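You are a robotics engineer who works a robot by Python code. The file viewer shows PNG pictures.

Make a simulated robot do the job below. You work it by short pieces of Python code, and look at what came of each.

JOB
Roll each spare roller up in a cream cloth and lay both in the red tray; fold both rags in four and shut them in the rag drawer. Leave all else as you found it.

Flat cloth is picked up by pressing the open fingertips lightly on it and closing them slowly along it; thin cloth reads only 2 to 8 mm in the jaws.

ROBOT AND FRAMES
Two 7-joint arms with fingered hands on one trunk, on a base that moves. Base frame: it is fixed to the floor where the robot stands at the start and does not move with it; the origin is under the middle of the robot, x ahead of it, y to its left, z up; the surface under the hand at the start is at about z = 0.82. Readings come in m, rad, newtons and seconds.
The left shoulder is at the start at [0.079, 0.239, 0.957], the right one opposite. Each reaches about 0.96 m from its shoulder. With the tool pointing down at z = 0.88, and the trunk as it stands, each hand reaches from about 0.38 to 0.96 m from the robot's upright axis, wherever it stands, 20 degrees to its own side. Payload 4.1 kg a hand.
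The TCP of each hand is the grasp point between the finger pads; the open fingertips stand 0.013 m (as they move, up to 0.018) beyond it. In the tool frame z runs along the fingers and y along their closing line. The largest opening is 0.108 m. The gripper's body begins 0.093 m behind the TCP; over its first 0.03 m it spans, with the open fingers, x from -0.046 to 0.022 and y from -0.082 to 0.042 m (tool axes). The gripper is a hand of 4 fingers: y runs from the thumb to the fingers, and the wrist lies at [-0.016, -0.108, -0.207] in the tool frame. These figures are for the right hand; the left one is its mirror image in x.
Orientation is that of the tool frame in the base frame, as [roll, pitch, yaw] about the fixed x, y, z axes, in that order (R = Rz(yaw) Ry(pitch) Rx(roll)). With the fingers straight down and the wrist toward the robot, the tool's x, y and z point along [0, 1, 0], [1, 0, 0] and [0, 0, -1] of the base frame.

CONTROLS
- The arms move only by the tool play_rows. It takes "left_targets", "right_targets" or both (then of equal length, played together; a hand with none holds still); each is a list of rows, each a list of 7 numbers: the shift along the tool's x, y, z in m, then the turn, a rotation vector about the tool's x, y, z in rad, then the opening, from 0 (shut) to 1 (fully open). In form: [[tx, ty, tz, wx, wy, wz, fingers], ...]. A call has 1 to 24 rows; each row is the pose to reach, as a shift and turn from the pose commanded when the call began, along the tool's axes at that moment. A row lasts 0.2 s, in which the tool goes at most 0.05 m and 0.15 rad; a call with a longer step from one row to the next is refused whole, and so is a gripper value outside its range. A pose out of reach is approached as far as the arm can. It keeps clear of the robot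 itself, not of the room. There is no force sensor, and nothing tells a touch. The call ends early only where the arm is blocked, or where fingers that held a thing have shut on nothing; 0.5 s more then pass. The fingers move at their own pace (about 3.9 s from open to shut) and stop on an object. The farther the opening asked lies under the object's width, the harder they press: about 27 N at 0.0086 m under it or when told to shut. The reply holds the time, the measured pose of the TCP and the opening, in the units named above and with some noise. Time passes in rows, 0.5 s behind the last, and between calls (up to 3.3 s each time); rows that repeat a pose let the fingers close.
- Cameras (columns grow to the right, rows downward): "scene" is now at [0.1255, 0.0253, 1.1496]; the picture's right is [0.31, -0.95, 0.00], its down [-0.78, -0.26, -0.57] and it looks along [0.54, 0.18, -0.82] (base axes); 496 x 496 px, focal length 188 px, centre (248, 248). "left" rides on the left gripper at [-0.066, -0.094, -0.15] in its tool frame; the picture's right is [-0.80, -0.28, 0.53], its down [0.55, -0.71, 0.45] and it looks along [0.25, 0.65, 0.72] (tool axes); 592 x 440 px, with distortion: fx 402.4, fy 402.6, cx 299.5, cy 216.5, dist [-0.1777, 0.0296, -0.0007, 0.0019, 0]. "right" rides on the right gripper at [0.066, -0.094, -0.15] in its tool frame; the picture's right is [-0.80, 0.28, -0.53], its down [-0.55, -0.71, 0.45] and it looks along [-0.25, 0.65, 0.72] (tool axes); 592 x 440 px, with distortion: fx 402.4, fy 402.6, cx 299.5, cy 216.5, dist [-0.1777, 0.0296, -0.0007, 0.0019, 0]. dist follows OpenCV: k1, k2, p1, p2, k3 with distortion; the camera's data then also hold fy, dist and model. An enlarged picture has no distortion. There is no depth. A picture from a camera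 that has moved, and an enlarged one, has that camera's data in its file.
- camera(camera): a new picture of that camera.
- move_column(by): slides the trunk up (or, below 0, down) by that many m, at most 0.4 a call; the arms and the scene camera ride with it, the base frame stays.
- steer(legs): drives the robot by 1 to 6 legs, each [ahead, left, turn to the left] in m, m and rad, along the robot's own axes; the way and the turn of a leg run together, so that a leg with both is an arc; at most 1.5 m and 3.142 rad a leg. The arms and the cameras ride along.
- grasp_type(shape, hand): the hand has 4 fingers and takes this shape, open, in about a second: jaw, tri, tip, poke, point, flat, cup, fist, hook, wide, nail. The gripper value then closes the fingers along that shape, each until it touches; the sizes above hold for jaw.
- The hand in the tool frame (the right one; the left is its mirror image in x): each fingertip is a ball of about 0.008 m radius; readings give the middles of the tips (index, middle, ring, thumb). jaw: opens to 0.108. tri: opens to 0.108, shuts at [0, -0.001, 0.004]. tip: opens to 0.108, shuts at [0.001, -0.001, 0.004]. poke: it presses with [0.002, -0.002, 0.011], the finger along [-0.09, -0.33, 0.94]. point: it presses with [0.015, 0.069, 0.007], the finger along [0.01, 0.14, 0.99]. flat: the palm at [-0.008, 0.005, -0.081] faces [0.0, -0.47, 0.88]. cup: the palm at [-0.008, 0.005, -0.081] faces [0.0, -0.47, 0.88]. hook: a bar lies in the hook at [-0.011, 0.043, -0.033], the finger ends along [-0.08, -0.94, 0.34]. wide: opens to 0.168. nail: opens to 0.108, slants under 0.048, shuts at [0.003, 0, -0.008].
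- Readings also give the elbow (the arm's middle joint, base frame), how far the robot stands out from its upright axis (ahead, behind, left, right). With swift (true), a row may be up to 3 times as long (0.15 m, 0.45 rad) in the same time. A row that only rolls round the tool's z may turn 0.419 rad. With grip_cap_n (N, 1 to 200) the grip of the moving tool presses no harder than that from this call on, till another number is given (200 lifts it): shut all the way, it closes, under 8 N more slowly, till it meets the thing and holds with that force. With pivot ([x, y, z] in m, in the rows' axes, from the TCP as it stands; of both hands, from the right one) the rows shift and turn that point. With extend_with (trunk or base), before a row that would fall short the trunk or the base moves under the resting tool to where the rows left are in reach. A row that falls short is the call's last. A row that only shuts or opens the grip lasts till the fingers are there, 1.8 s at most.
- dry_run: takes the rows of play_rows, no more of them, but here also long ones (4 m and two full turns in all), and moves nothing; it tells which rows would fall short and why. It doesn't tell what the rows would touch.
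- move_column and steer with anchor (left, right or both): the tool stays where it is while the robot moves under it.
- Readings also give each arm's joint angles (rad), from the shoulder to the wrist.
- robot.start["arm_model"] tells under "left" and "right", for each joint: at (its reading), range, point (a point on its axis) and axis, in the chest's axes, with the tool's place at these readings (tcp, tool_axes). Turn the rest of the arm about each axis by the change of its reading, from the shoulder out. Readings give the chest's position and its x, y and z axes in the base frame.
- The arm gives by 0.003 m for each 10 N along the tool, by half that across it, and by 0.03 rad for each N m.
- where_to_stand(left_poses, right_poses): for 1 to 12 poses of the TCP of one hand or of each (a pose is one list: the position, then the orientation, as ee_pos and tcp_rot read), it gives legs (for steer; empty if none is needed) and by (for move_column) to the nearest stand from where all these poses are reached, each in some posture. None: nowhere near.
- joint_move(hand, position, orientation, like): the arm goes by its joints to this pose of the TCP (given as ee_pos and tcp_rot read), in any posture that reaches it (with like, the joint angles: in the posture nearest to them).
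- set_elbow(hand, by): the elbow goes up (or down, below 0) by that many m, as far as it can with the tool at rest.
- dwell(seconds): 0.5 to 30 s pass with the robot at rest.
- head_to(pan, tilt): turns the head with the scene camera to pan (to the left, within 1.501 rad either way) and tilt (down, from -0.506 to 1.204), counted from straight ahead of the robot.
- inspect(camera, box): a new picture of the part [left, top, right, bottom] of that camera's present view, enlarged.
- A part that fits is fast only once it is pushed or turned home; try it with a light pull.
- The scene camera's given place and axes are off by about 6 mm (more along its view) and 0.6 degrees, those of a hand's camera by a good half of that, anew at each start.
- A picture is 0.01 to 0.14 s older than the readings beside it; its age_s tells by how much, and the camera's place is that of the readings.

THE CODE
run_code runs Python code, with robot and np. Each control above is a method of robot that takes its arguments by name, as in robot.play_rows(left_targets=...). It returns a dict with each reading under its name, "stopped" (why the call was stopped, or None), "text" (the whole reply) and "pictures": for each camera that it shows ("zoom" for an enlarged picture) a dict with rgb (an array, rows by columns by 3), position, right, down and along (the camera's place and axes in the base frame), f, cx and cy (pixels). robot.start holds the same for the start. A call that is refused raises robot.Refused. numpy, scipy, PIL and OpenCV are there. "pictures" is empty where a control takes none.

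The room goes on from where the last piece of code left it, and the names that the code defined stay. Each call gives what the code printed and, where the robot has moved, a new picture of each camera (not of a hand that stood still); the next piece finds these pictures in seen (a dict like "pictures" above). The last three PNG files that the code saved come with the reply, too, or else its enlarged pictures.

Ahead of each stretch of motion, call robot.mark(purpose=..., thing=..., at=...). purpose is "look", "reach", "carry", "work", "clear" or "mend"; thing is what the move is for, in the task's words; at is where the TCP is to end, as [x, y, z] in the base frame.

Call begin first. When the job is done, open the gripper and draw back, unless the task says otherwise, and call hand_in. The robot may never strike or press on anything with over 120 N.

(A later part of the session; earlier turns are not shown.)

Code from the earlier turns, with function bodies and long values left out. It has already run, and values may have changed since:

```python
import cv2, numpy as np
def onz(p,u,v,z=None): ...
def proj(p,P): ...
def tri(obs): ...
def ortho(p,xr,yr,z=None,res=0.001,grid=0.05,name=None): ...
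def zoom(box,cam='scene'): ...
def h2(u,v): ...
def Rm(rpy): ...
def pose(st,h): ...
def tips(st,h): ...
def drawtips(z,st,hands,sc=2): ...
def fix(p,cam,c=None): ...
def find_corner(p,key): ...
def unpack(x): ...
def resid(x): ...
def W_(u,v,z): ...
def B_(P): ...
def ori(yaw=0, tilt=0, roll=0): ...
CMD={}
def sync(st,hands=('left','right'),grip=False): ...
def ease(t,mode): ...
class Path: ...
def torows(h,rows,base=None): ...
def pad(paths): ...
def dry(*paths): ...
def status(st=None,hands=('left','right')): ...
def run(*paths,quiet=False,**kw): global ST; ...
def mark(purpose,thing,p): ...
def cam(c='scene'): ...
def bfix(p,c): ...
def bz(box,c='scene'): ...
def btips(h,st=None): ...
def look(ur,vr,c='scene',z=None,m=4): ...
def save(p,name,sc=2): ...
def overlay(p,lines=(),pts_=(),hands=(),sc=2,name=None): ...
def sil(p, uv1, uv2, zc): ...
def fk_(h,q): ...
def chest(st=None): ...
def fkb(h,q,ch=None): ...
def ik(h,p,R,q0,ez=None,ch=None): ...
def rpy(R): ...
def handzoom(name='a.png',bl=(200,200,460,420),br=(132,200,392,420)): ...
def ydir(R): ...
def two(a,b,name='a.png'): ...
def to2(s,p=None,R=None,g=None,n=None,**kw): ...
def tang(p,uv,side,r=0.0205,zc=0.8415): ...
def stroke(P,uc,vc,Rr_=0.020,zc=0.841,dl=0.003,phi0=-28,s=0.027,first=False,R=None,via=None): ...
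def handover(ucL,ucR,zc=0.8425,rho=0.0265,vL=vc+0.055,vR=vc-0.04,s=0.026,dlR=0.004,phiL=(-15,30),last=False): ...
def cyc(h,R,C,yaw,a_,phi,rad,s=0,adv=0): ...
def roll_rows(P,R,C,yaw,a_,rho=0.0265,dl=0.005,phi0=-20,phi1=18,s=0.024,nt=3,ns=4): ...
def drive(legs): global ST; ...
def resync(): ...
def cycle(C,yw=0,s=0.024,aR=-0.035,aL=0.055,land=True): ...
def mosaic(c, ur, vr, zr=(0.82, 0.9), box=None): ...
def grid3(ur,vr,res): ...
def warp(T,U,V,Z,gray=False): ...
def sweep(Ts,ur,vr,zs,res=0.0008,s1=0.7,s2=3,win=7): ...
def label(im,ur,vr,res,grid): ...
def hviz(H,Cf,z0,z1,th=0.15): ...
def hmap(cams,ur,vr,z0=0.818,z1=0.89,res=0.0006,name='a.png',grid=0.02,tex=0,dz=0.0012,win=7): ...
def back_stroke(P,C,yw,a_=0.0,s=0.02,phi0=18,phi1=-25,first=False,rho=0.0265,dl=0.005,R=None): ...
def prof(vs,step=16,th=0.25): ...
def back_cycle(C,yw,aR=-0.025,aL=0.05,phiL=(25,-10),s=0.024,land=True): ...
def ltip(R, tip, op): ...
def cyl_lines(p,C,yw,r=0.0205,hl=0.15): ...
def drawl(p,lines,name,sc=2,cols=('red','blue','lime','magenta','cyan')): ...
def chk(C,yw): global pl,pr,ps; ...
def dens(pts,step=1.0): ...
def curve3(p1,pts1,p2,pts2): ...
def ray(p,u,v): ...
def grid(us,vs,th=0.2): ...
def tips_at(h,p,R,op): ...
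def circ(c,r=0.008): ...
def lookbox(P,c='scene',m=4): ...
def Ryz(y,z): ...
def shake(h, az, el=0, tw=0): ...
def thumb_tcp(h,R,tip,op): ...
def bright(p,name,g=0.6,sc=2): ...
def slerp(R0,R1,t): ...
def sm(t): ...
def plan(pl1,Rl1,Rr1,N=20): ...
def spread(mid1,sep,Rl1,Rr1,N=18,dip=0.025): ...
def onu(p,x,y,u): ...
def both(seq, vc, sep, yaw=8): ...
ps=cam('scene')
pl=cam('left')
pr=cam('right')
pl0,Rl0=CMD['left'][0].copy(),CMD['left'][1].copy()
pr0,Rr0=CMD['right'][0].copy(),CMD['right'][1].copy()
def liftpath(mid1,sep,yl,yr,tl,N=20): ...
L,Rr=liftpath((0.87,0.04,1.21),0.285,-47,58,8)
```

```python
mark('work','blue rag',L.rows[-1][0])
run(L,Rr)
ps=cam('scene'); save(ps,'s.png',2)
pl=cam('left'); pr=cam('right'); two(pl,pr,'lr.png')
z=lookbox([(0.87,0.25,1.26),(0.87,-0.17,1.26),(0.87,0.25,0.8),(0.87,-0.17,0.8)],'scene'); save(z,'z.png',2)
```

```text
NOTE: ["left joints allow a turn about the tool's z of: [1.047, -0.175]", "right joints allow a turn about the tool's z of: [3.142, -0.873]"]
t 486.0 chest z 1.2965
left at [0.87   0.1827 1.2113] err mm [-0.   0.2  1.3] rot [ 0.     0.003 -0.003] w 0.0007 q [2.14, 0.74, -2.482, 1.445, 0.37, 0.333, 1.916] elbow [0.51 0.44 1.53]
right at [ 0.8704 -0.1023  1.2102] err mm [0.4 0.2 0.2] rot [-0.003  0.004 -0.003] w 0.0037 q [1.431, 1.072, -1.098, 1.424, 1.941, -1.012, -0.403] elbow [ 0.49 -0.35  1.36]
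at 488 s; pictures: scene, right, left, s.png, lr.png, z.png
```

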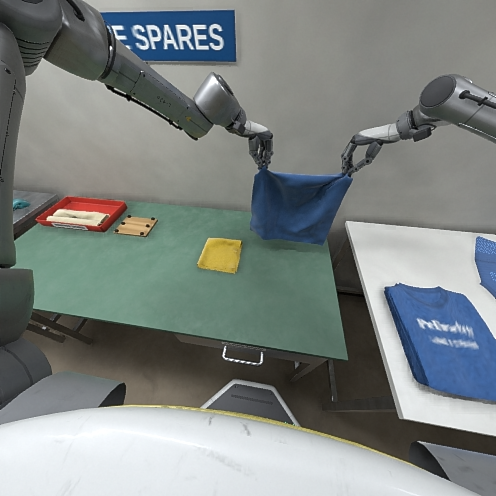

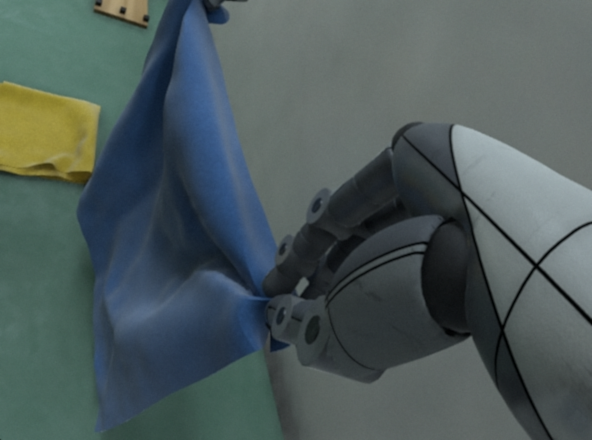

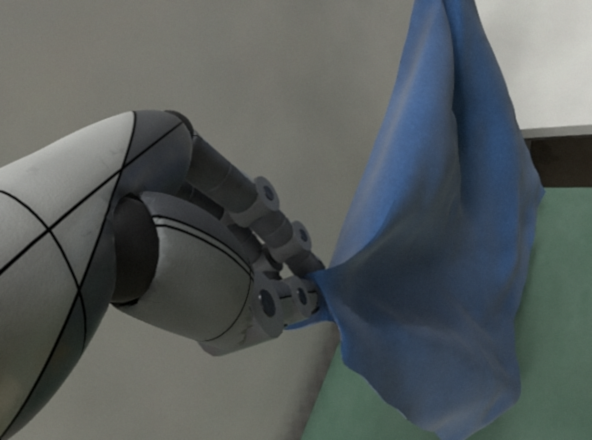

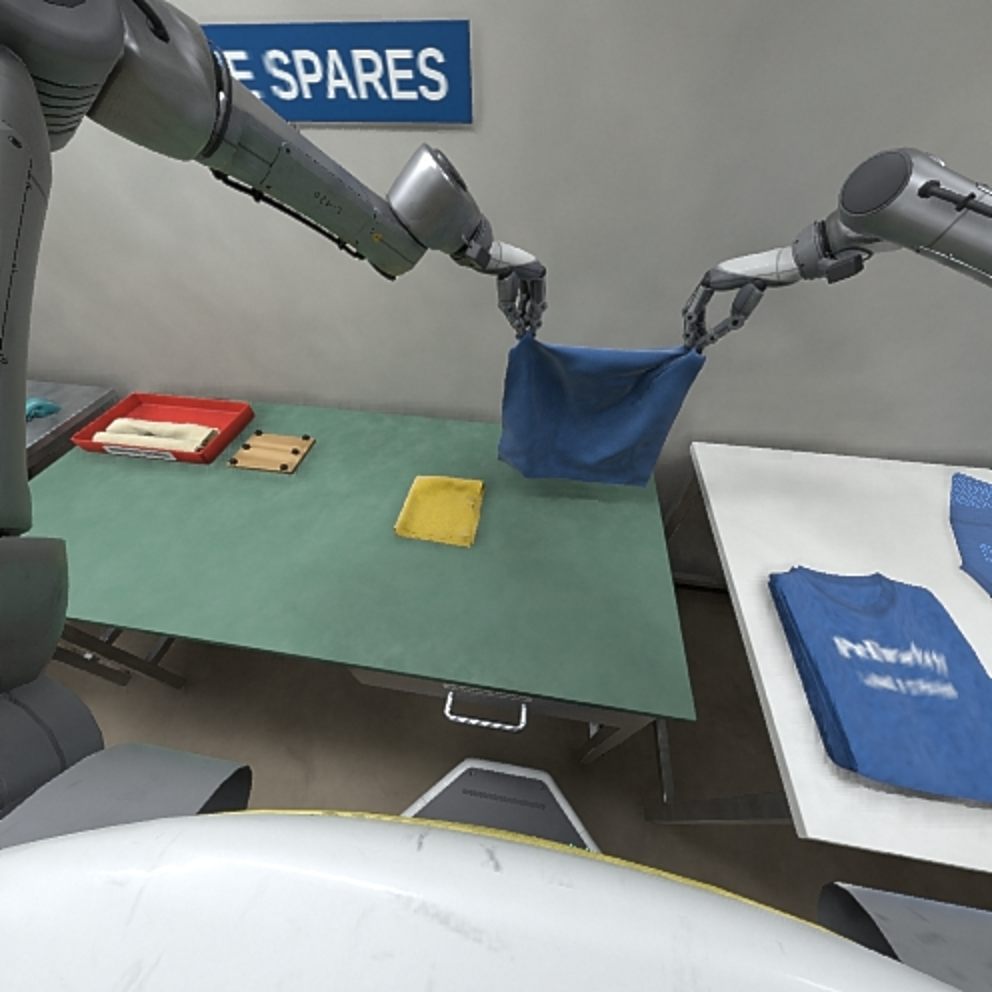

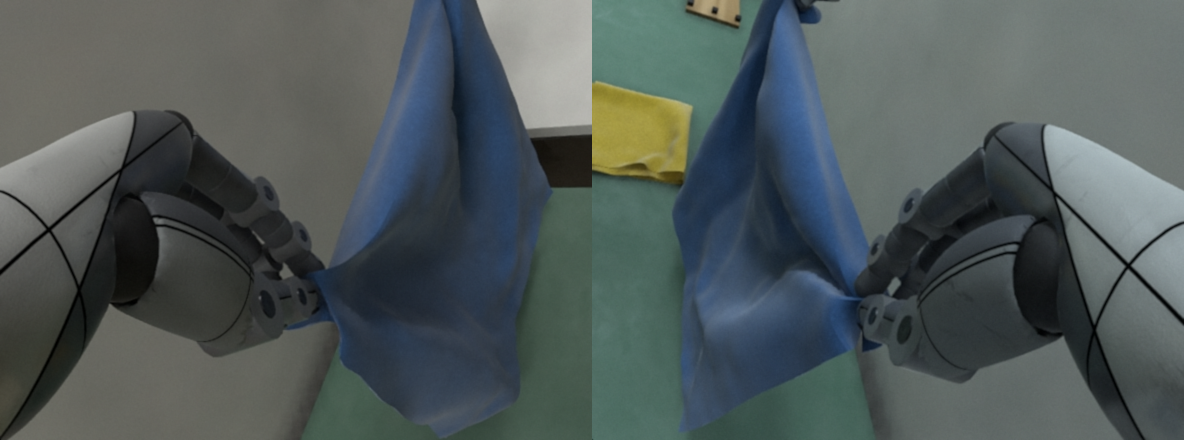

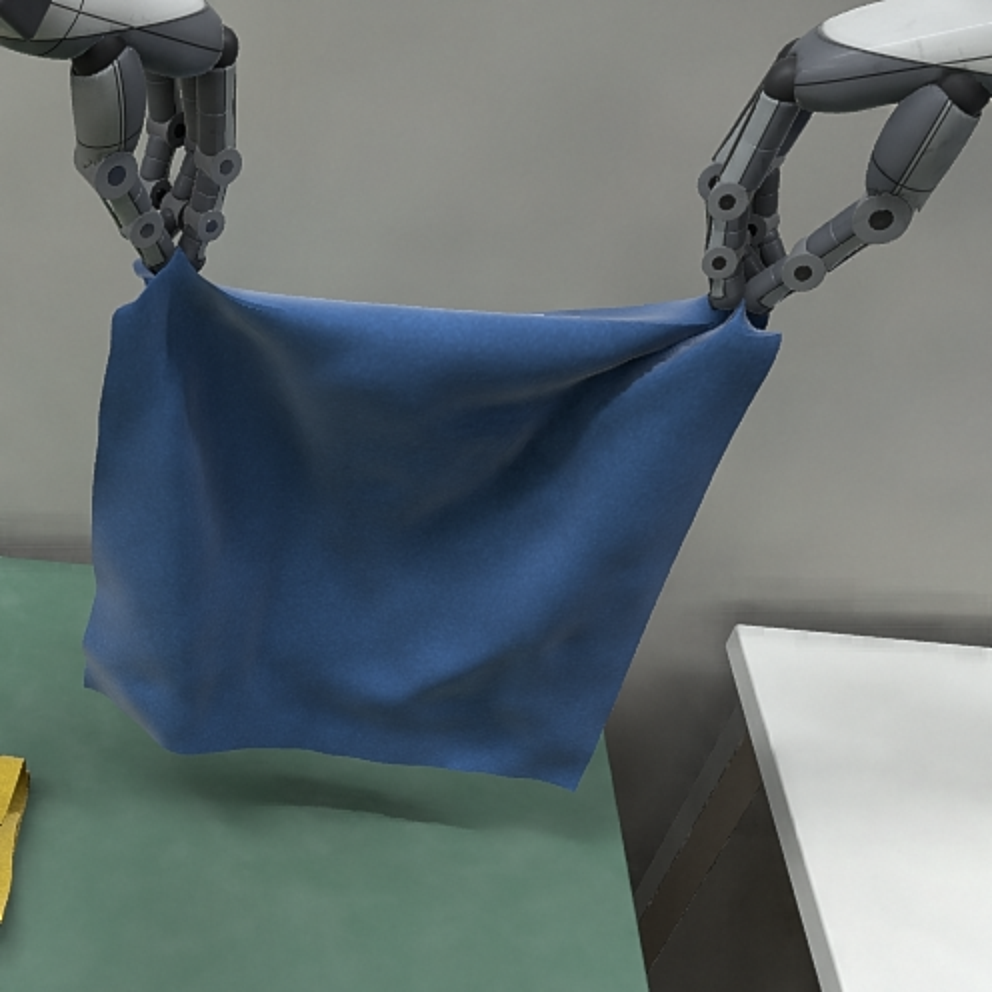

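```python
zs=z
bright(pl,'l.png',0.7); bright(pr,'r.png',0.7)
print(zs['rgb'].shape)
z2=lookbox([(0.87,0.23,1.24),(0.87,0.10,1.24),(0.87,0.23,1.12),(0.87,0.10,1.12)],'scene'); z3=lookbox([(0.87,-0.02,1.24),(0.87,-0.15,1.24),(0.87,-0.02,1.12),(0.87,-0.15,1.12)],'scene'); two(z2,z3,'z.png')
```

```text
(496, 496, 3)
at 489 s; pictures: l.png, r.png, z.png
```

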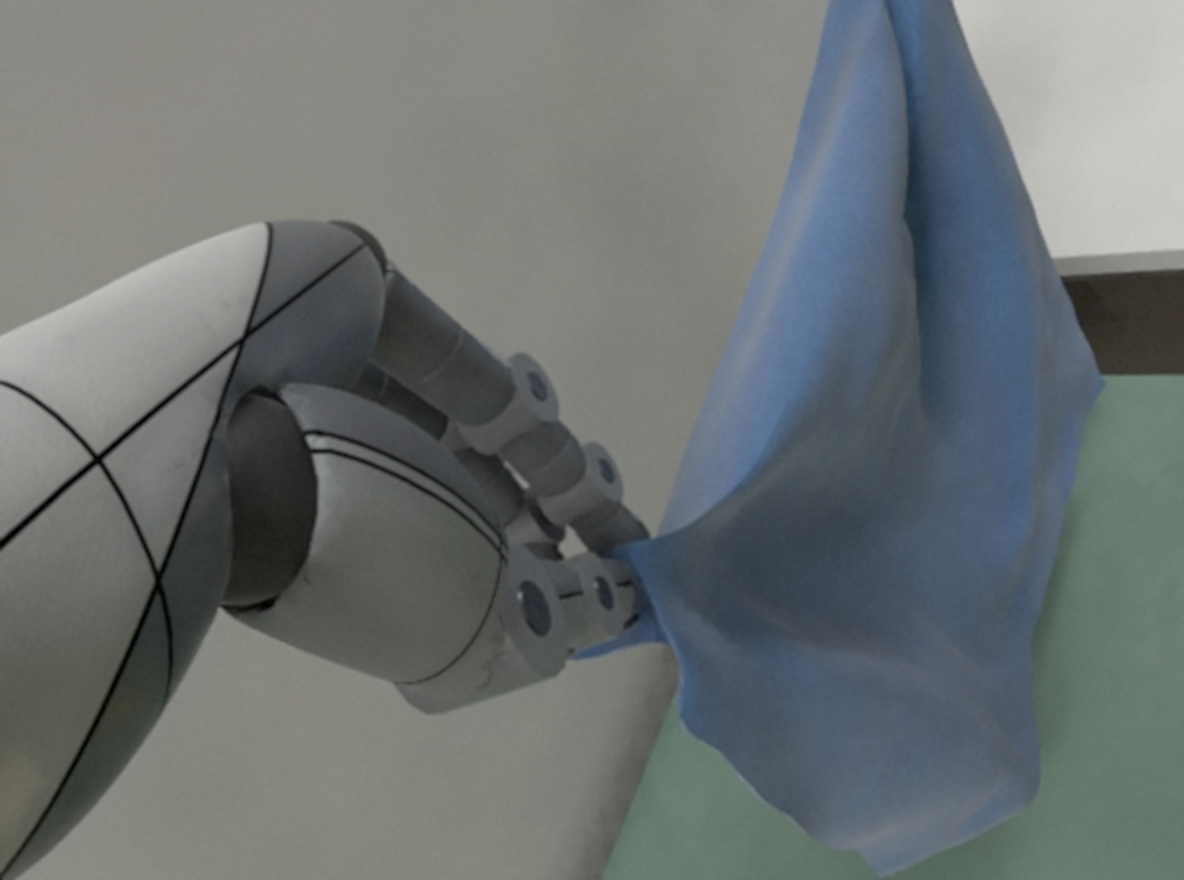

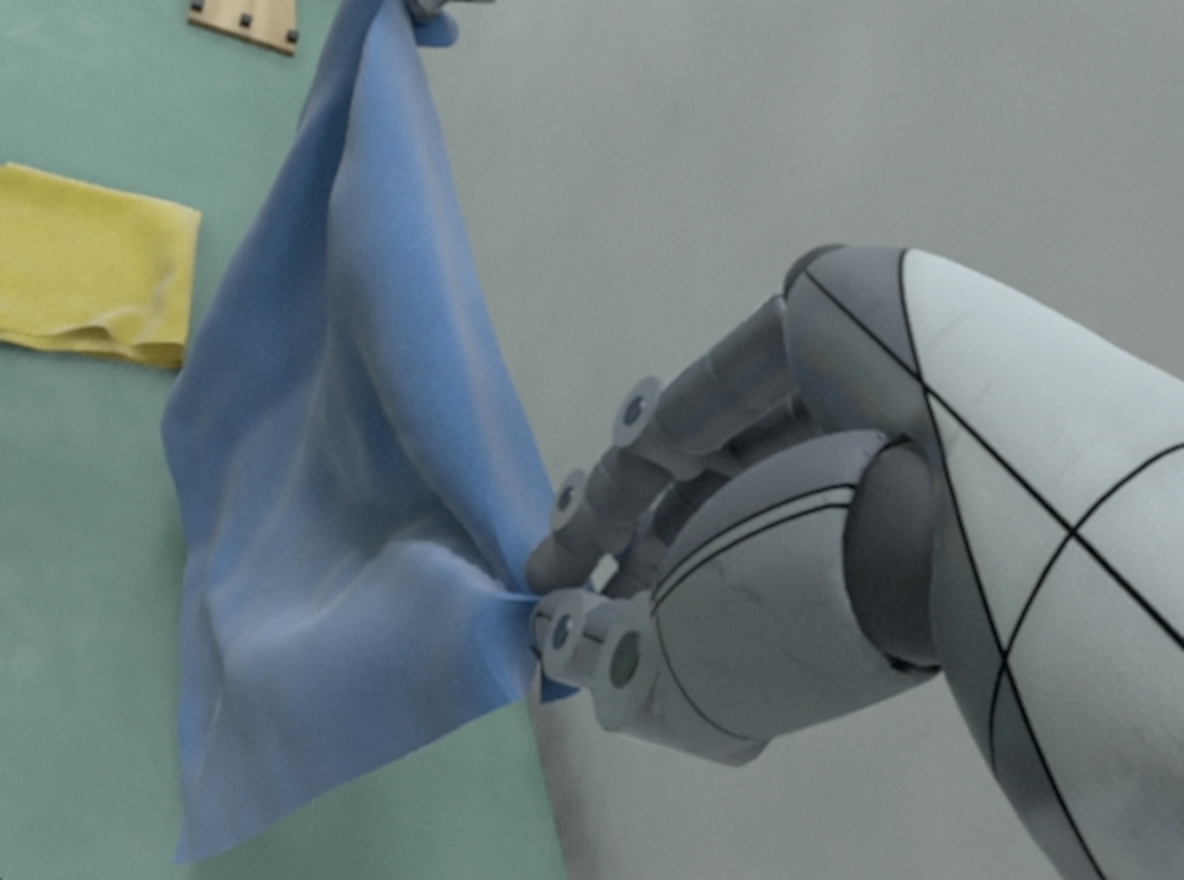

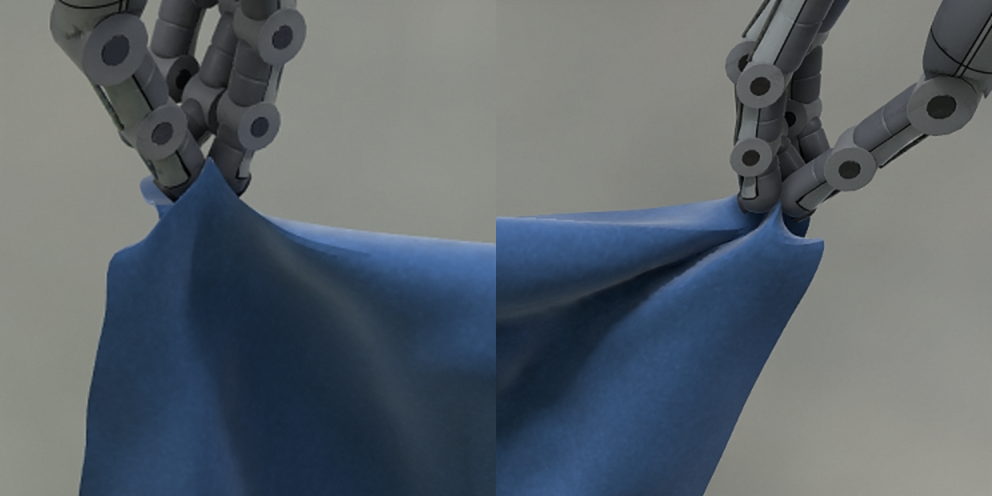

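```python
BR=tri([(zs,*h2(576,791)),(pl,*h2(1105,383)),(pr,*h2(176,863))]); print('bottom right',BR)
BL=tri([(zs,*h2(84,686)),(pl,*h2(884,876))]); print('bottom left',BL)
BLm=tri([(zs,*h2(180,753)),(pl,*h2(1036,795)),(pr,*h2(163,430))]); print('bottom left bend',BLm)
print('right top side',tri([(zs,*h2(781,334)),(pr,*h2(525,697))]))
print('left top side',tri([(zs,*h2(114,314)),(pl,*h2(683,718))]))
print('left tip',tri([(zs,*h2(137,262)),(pl,*h2(567,658))]))
print('top mid', onu(zs,*h2(450,308),0.875), onu(zs,*h2(450,308),0.89))
print(btips('left'),btips('right'))
```

```text
bottom right (array([ 0.835 , -0.1067,  0.8916]), [0.0031279791715585507, 0.0027385208439668113, 0.002693639671444108])
bottom left (array([0.8924, 0.2174, 0.89  ]), [0.0045707173789717, 0.0045707173789717144])
bottom left bend (array([0.8309, 0.1499, 0.894 ]), [0.001384915391498656, 0.0029586920159042616, 0.0018089750069777363])
right top side (array([ 0.8616, -0.1161,  1.1951]), [0.0003060977666674576, 0.0003060977666673994])
left top side (array([0.8494, 0.2018, 1.187 ]), [0.0011068895070405118, 0.001106889507040592])
left tip (array([0.8811, 0.1963, 1.1981]), [0.0009744555284658408, 0.0009744555284659845])
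top mid [0.875  0.037  1.1893] [0.89   0.0347 1.1818]
[[0.8704 0.1674 1.2078]
 [0.8802 0.1855 1.2099]
 [0.8922 0.1979 1.2113]
 [0.8667 0.1822 1.2097]] [[ 0.8679 -0.0883  1.2075]
 [ 0.883  -0.1004  1.2088]
 [ 0.8955 -0.1123  1.2109]
 [ 0.8683 -0.1028  1.2097]]
at 489 s; pictures: none, as the robot has not moved
```

```python
def both2(seq,yl=-47,yr=58):
    # rows of (u,z,vc,sep,tilt)
    L=Path('left');Rr=Path('right')
    for u,z,vc,s,tl in seq:
        L.add(np.array([u,vc+s/2,z]),ori(yl,tl),0.0); Rr.add(np.array([u,vc-s/2,z]),ori(yr,tl),0.0)
    return L,Rr
seq1=[(0.87+0.008*sm(i/5),1.21-0.055*sm(i/5),0.04-0.012*sm(i/5),0.285+0.013*sm(i/5),8) for i in range(1,6)]
seq2=[(0.878-0.235*t,1.155-0.19*t,0.028+0.018*t,0.298,8) for t in np.linspace(0.1,1,10)]
seq3=[(0.675+0.146*np.cos(a),0.828+0.14*np.sin(a),0.046,0.298,8-6*k/7) for k,a in enumerate(np.radians(np.linspace(92,10,8)))]
L,Rr=both2(seq1+seq2+seq3); r=dry(L,Rr)
L,Rr=both2(seq1)
if r['text'].startswith('every'):
    mark('work','blue rag',L.rows[-1][0]); run(L,Rr)
    pl=cam('left'); pr=cam('right'); bright(pl,'l.png',0.7); bright(pr,'r.png',0.7)
    zs=lookbox([(0.87,0.25,1.2),(0.87,-0.17,1.2),(0.8,0.25,0.8),(0.8,-0.17,0.8)],'scene'); save(zs,'z.png',2)
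```

```text
23 rows; every row is in reach
left fingertips at the last pose, as now bent (base frame): [[0.829, 0.128, 0.849], [0.84, 0.147, 0.851], [0.853, 0.158, 0.853], [0.827, 0.144, 0.852]]
right fingertips at the last pose, as now bent (base frame): [[0.81, -0.139, 0.849], [0.824, -0.152, 0.85], [0.836, -0.164, 0.853], [0.808, -0.154, 0.852]]
NOTE: ["left joints allow a turn about the tool's z of: [1.047, -2.618]", "right joints allow a turn about the tool's z of: [3.316, -0.873]"]
t 490.2 chest z 1.2966
left at [0.8787 0.1762 1.156 ] err mm [ 0.7 -0.8  1. ] rot [ 0.     0.003 -0.002] w 0.0007 q [2.019, 0.719, -2.412, 1.428, 0.368, 0.257, 1.862] elbow [0.53 0.45 1.5 ]
right at [ 0.8786 -0.1204  1.1555] err mm [0.6 0.6 0.5] rot [-0.001  0.003  0.002] w 0.0037 q [1.337, 1.052, -1.079, 1.386, 1.93, -0.974, -0.494] elbow [ 0.49 -0.36  1.33]
at 491 s; pictures: scene, right, left, l.png, r.png, z.png
```

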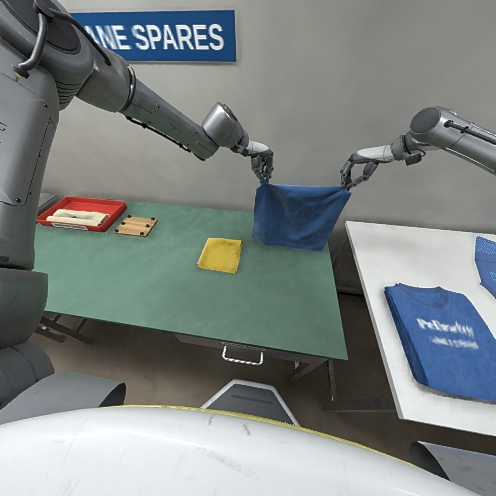

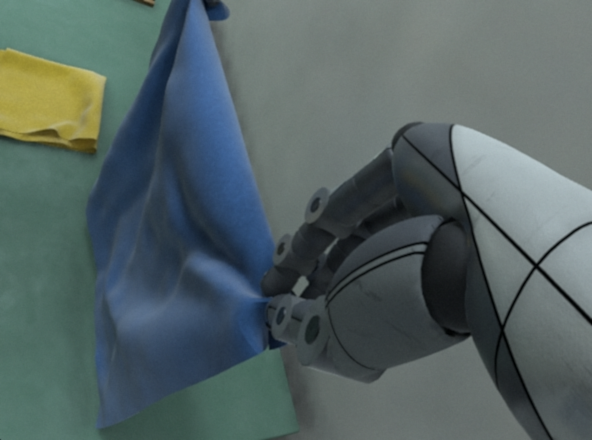

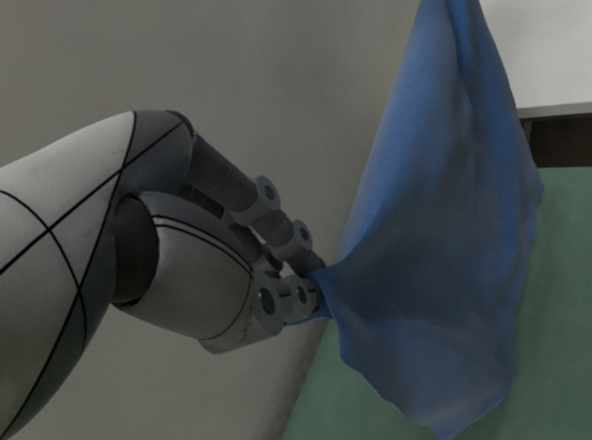

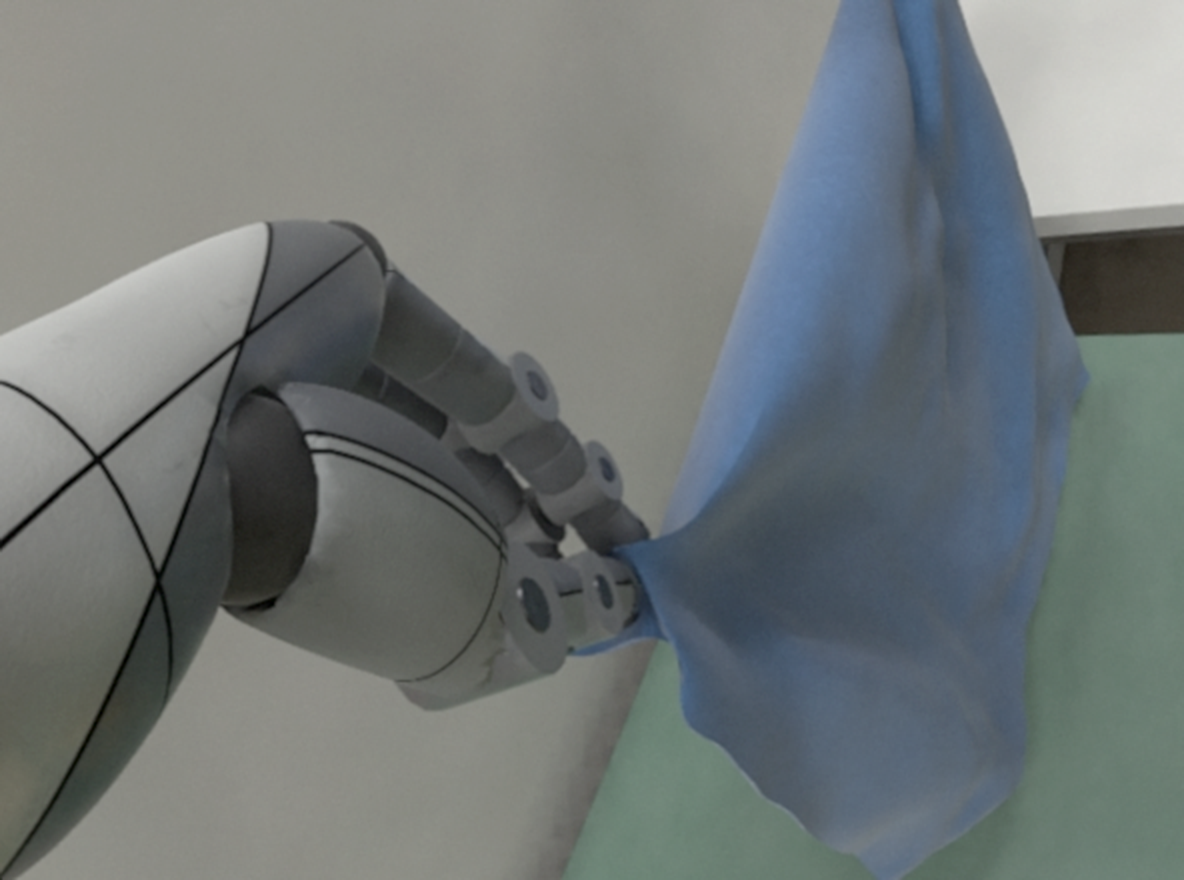

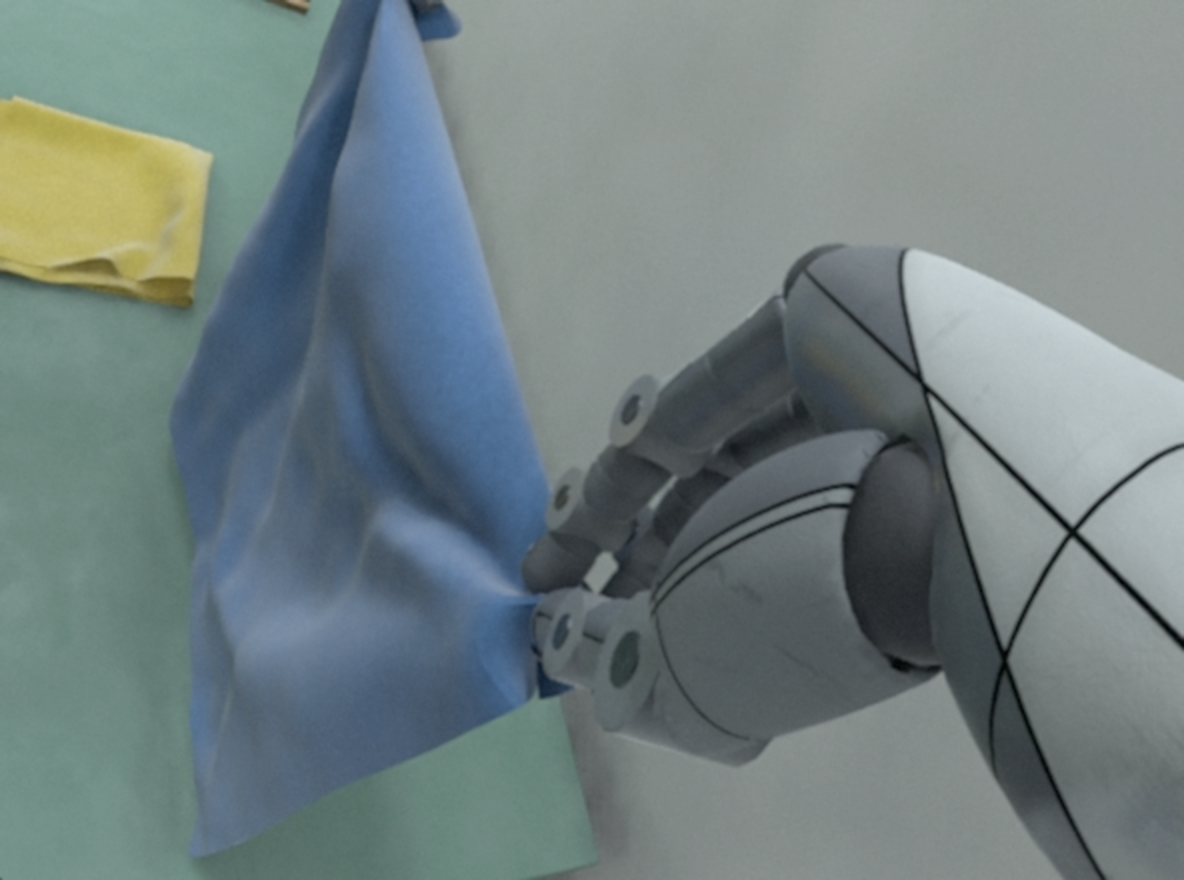

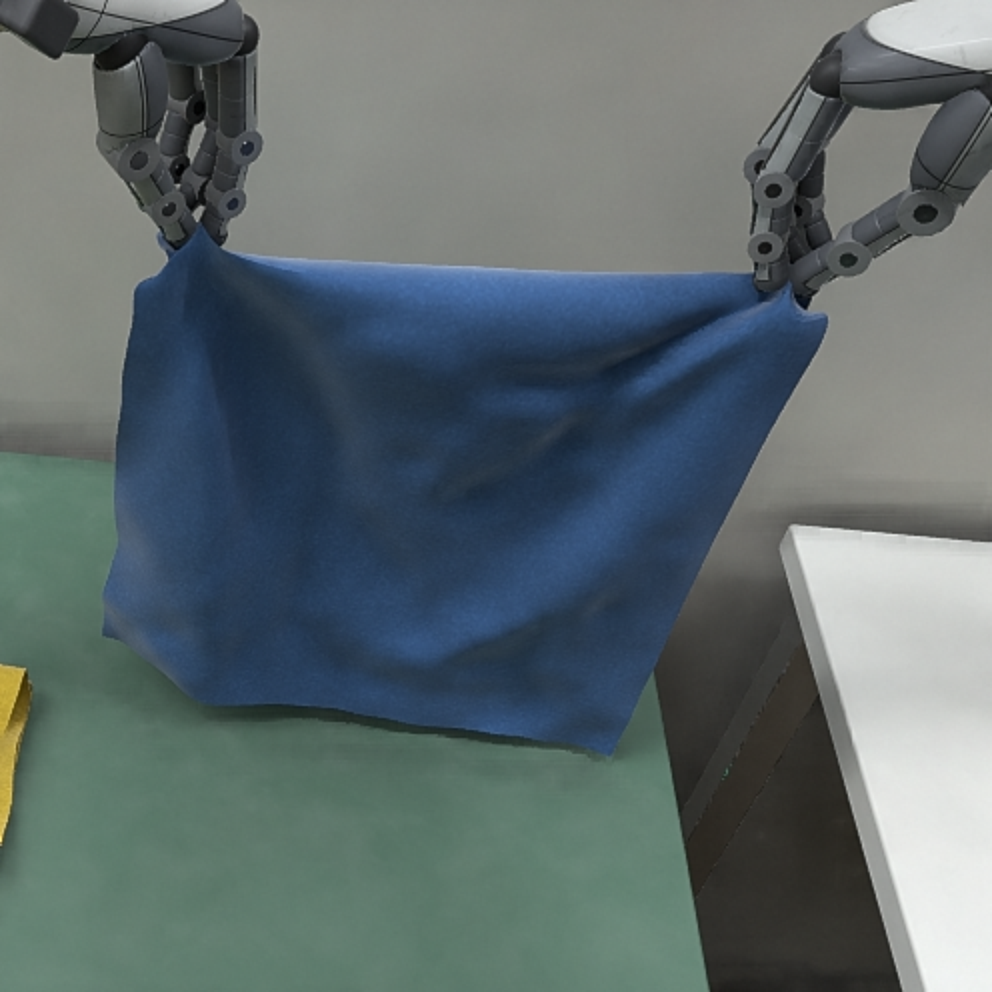

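```python
uz=[(0.871,1.149),(0.852,1.139),(0.826,1.128),(0.799,1.113),(0.773,1.094),(0.748,1.072),(0.724,1.049),(0.701,1.026),(0.680,1.004),(0.662,0.985),(0.648,0.971),(0.641,0.965)]
seq2=[(u,z,0.028+0.014*sm(max(0,(i-2))/9),0.298,8) for i,(u,z) in enumerate(uz)]
L,Rr=both2(seq2); r=dry(L,Rr)
if r['text'].startswith('every'):
    mark('work','blue rag',L.rows[-1][0]); run(L,Rr)
    pl=cam('left'); pr=cam('right'); two(pl,pr,'lr.png')
    zs=lookbox([(0.87,0.27,0.82),(0.87,-0.17,0.82),(0.6,0.27,0.82),(0.6,-0.17,0.82),(0.64,0.22,1.0),(0.64,-0.14,1.0)],'scene'); save(zs,'z.png',2)
    ortho(zs,(0.55,0.95),(-0.2,0.3),name='o.png')
```

```text
12 rows; every row is in reach
left fingertips at the last pose, as now bent (base frame): [[0.652, 0.135, 0.962], [0.662, 0.153, 0.964], [0.674, 0.166, 0.966], [0.649, 0.15, 0.964]]
right fingertips at the last pose, as now bent (base frame): [[0.631, -0.132, 0.963], [0.646, -0.145, 0.964], [0.658, -0.158, 0.966], [0.631, -0.146, 0.964]]
NOTE: ["left joints allow a turn about the tool's z of: [5.76, -1.92]", "right joints allow a turn about the tool's z of: [2.443, 0.0]"]
t 494.3 chest z 1.2979
left at [0.6412 0.1907 0.9657] err mm [ 0.2 -0.3  0.7] rot [ 0.001 -0.001  0.001] w 0.0 q [1.538, 0.963, -2.159, 2.143, -0.119, -0.539, 1.852] elbow [0.51 0.57 1.36]
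right at [ 0.6408 -0.1063  0.9659] err mm [-0.2  0.7  0.9] rot [-0.001  0.003  0.002] w 0.0037 q [0.841, 1.377, -1.281, 2.227, 1.096, -0.438, 0.168] elbow [ 0.35 -0.46  1.27]
at 494 s; pictures: scene, right, left, lr.png, z.png, o.png
```

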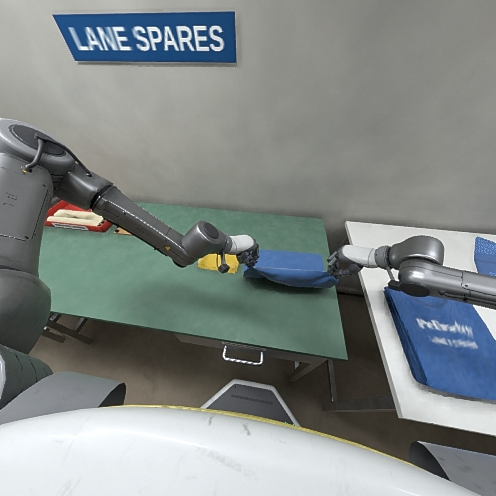

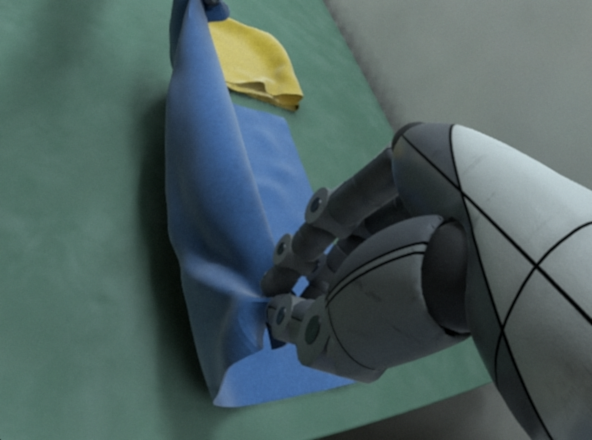

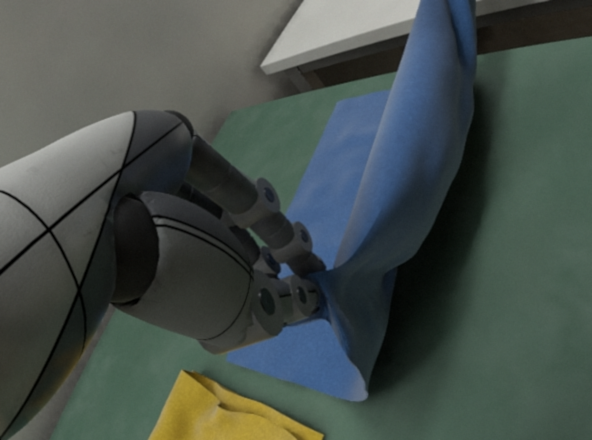

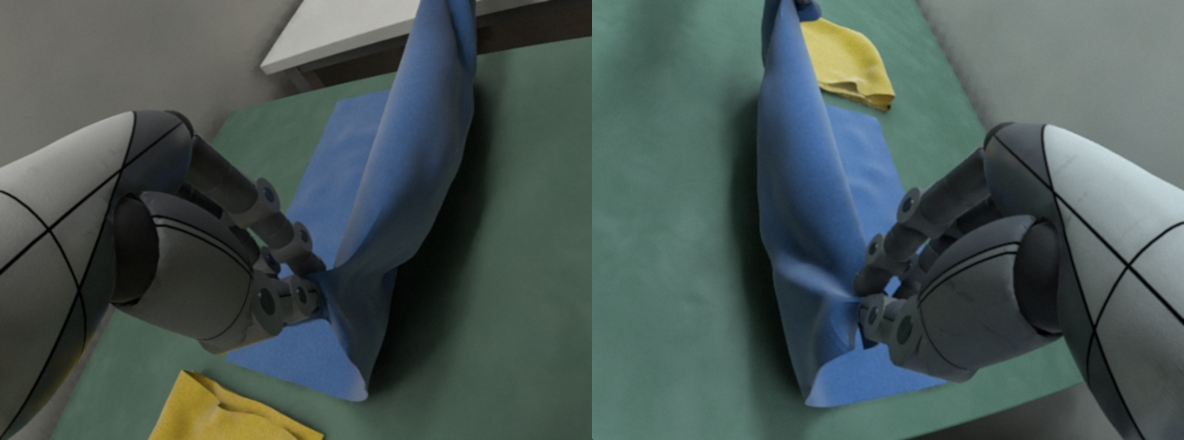

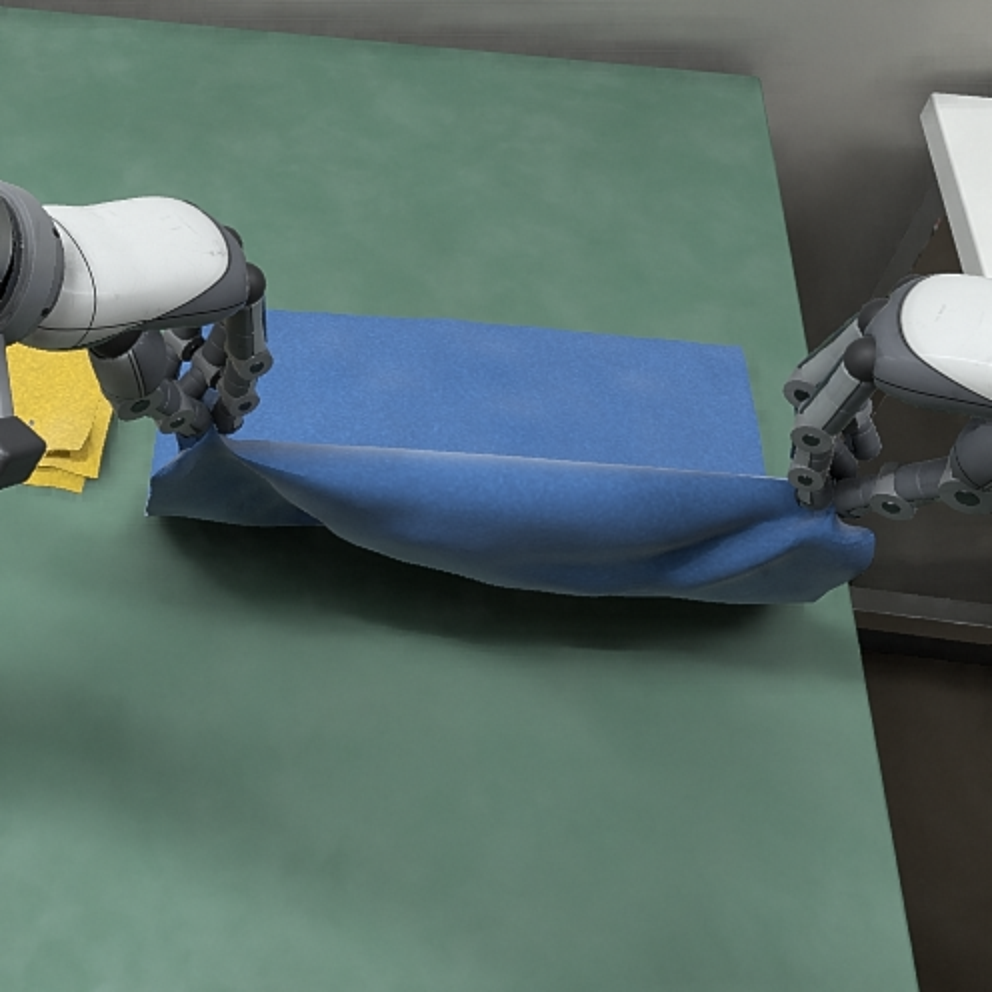

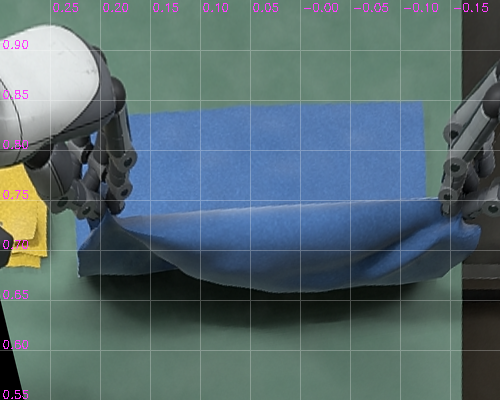

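```python
bright(pl,'l.png',0.7); bright(pr,'r.png',0.7)
print('far right',onz(pl,336,102,0.823),onz(zs,*h2(742,347),0.823))
print('far left',onz(pl,226,358,0.823),onz(pr,285,118,0.823))
print('left bend',tri([(pl,366,400),(zs,*h2(146,514))]))
print('right bend',tri([(pr,214,404),(zs,*h2(815,601))]))
print('right side on bench',onz(pr,350,383,0.823),onz(pr,280,399,0.823))
print('left side on bench',onz(pl,300,385,0.823))
```

```text
far right [ 0.8487 -0.1187  0.823 ] [ 0.8469 -0.1213  0.823 ]
far left [0.8292 0.2307 0.823 ] [0.8316 0.2316 0.823 ]
left bend (array([0.6541, 0.218 , 0.8505]), [0.0013875623465859446, 0.0013875623465862909])
right bend (array([ 0.6501, -0.1278,  0.8576]), [0.000728909564791516, 0.0007289095647914575])
right side on bench [ 0.8047 -0.1239  0.823 ] [ 0.724  -0.1267  0.823 ]
left side on bench [0.7304 0.2256 0.823 ]
at 494 s; pictures: l.png, r.png
```

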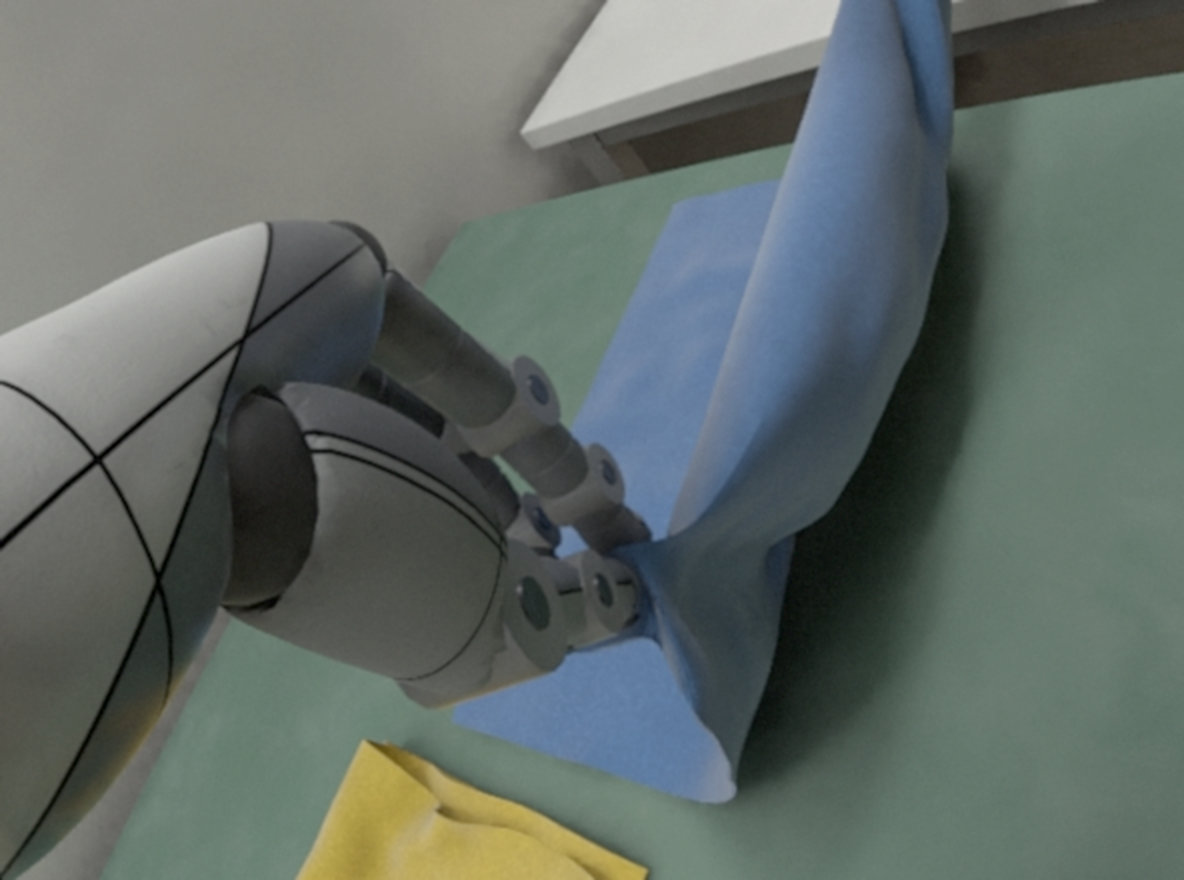

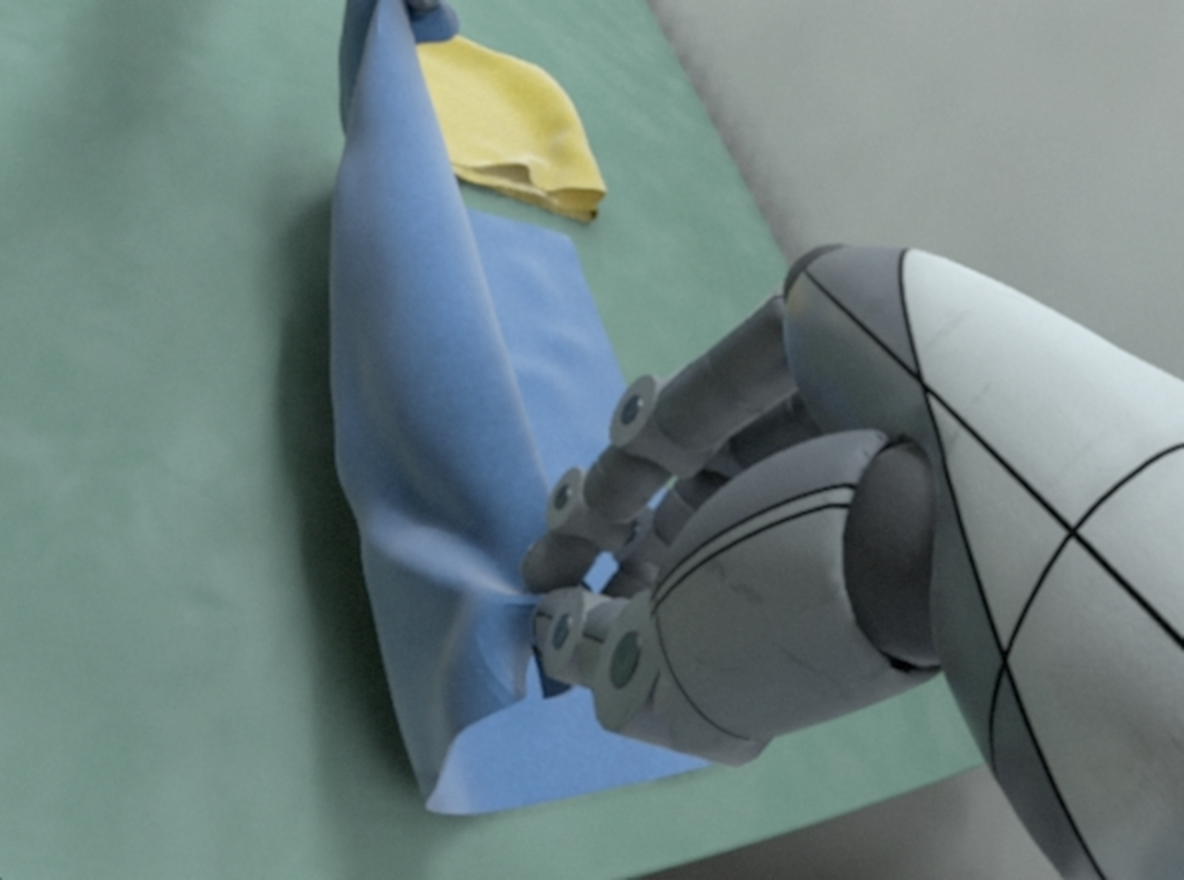

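```python
L=Path('left');Rr=Path('right')
angs=[95,84,71,58,46,35,26,19]
for i,a in enumerate(angs):
    t=sm((i+1)/len(angs)); a=np.radians(a)
    uc=0.673+0.143*np.cos(a); z=0.828+0.137*np.sin(a); vc=0.042+0.013*t; du=-0.009*t
    L.add(np.array([uc+du,vc+0.149,z]),ori(-47+2*t,8-5*t),0.0); Rr.add(np.array([uc-du,vc-0.149,z]),ori(58,8-5*t),0.0)
print(L.rows[-1][0],Rr.rows[-1][0]); r=dry(L,Rr)
if r['text'].startswith('every'):
    mark('work','blue rag',L.rows[-1][0]); run(L,Rr)
    pl=cam('left'); pr=cam('right'); bright(pl,'l.png',0.7); bright(pr,'r.png',0.7)
    zs=lookbox([(0.9,0.27,0.82),(0.9,-0.17,0.82),(0.62,0.27,0.82),(0.62,-0.17,0.82)],'scene'); save(zs,'z.png',2)
```

```text
[0.7992 0.204  0.8726] [ 0.8172 -0.094   0.8726]
8 rows; every row is in reach
left fingertips at the last pose, as now bent (base frame): [[0.811, 0.138, 0.868], [0.82, 0.158, 0.872], [0.832, 0.17, 0.874], [0.808, 0.154, 0.871]]
right fingertips at the last pose, as now bent (base frame): [[0.808, -0.13, 0.87], [0.823, -0.143, 0.871], [0.835, -0.155, 0.874], [0.807, -0.144, 0.872]]
NOTE: ["left joints allow a turn about the tool's z of: [1.396, -2.967]", "right joints allow a turn about the tool's z of: [0.0, -1.047]"]
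t 496.5 chest z 1.2972
left at [0.7995 0.2038 0.8739] err mm [ 0.3 -0.2  1.3] rot [-0.004 -0.001 -0.   ] w 0.0 q [1.429, 0.717, -2.128, 1.471, 0.052, -0.127, 1.782] elbow [0.55 0.5  1.29]
right at [ 0.8171 -0.0927  0.8729] err mm [-0.1  1.3  0.3] rot [0.001 0.005 0.002] w 0.0037 q [1.03, 0.916, -1.318, 1.466, 1.651, -0.574, -0.435] elbow [ 0.48 -0.35  1.21]
at 498 s; pictures: scene, right, left, l.png, r.png, z.png
```

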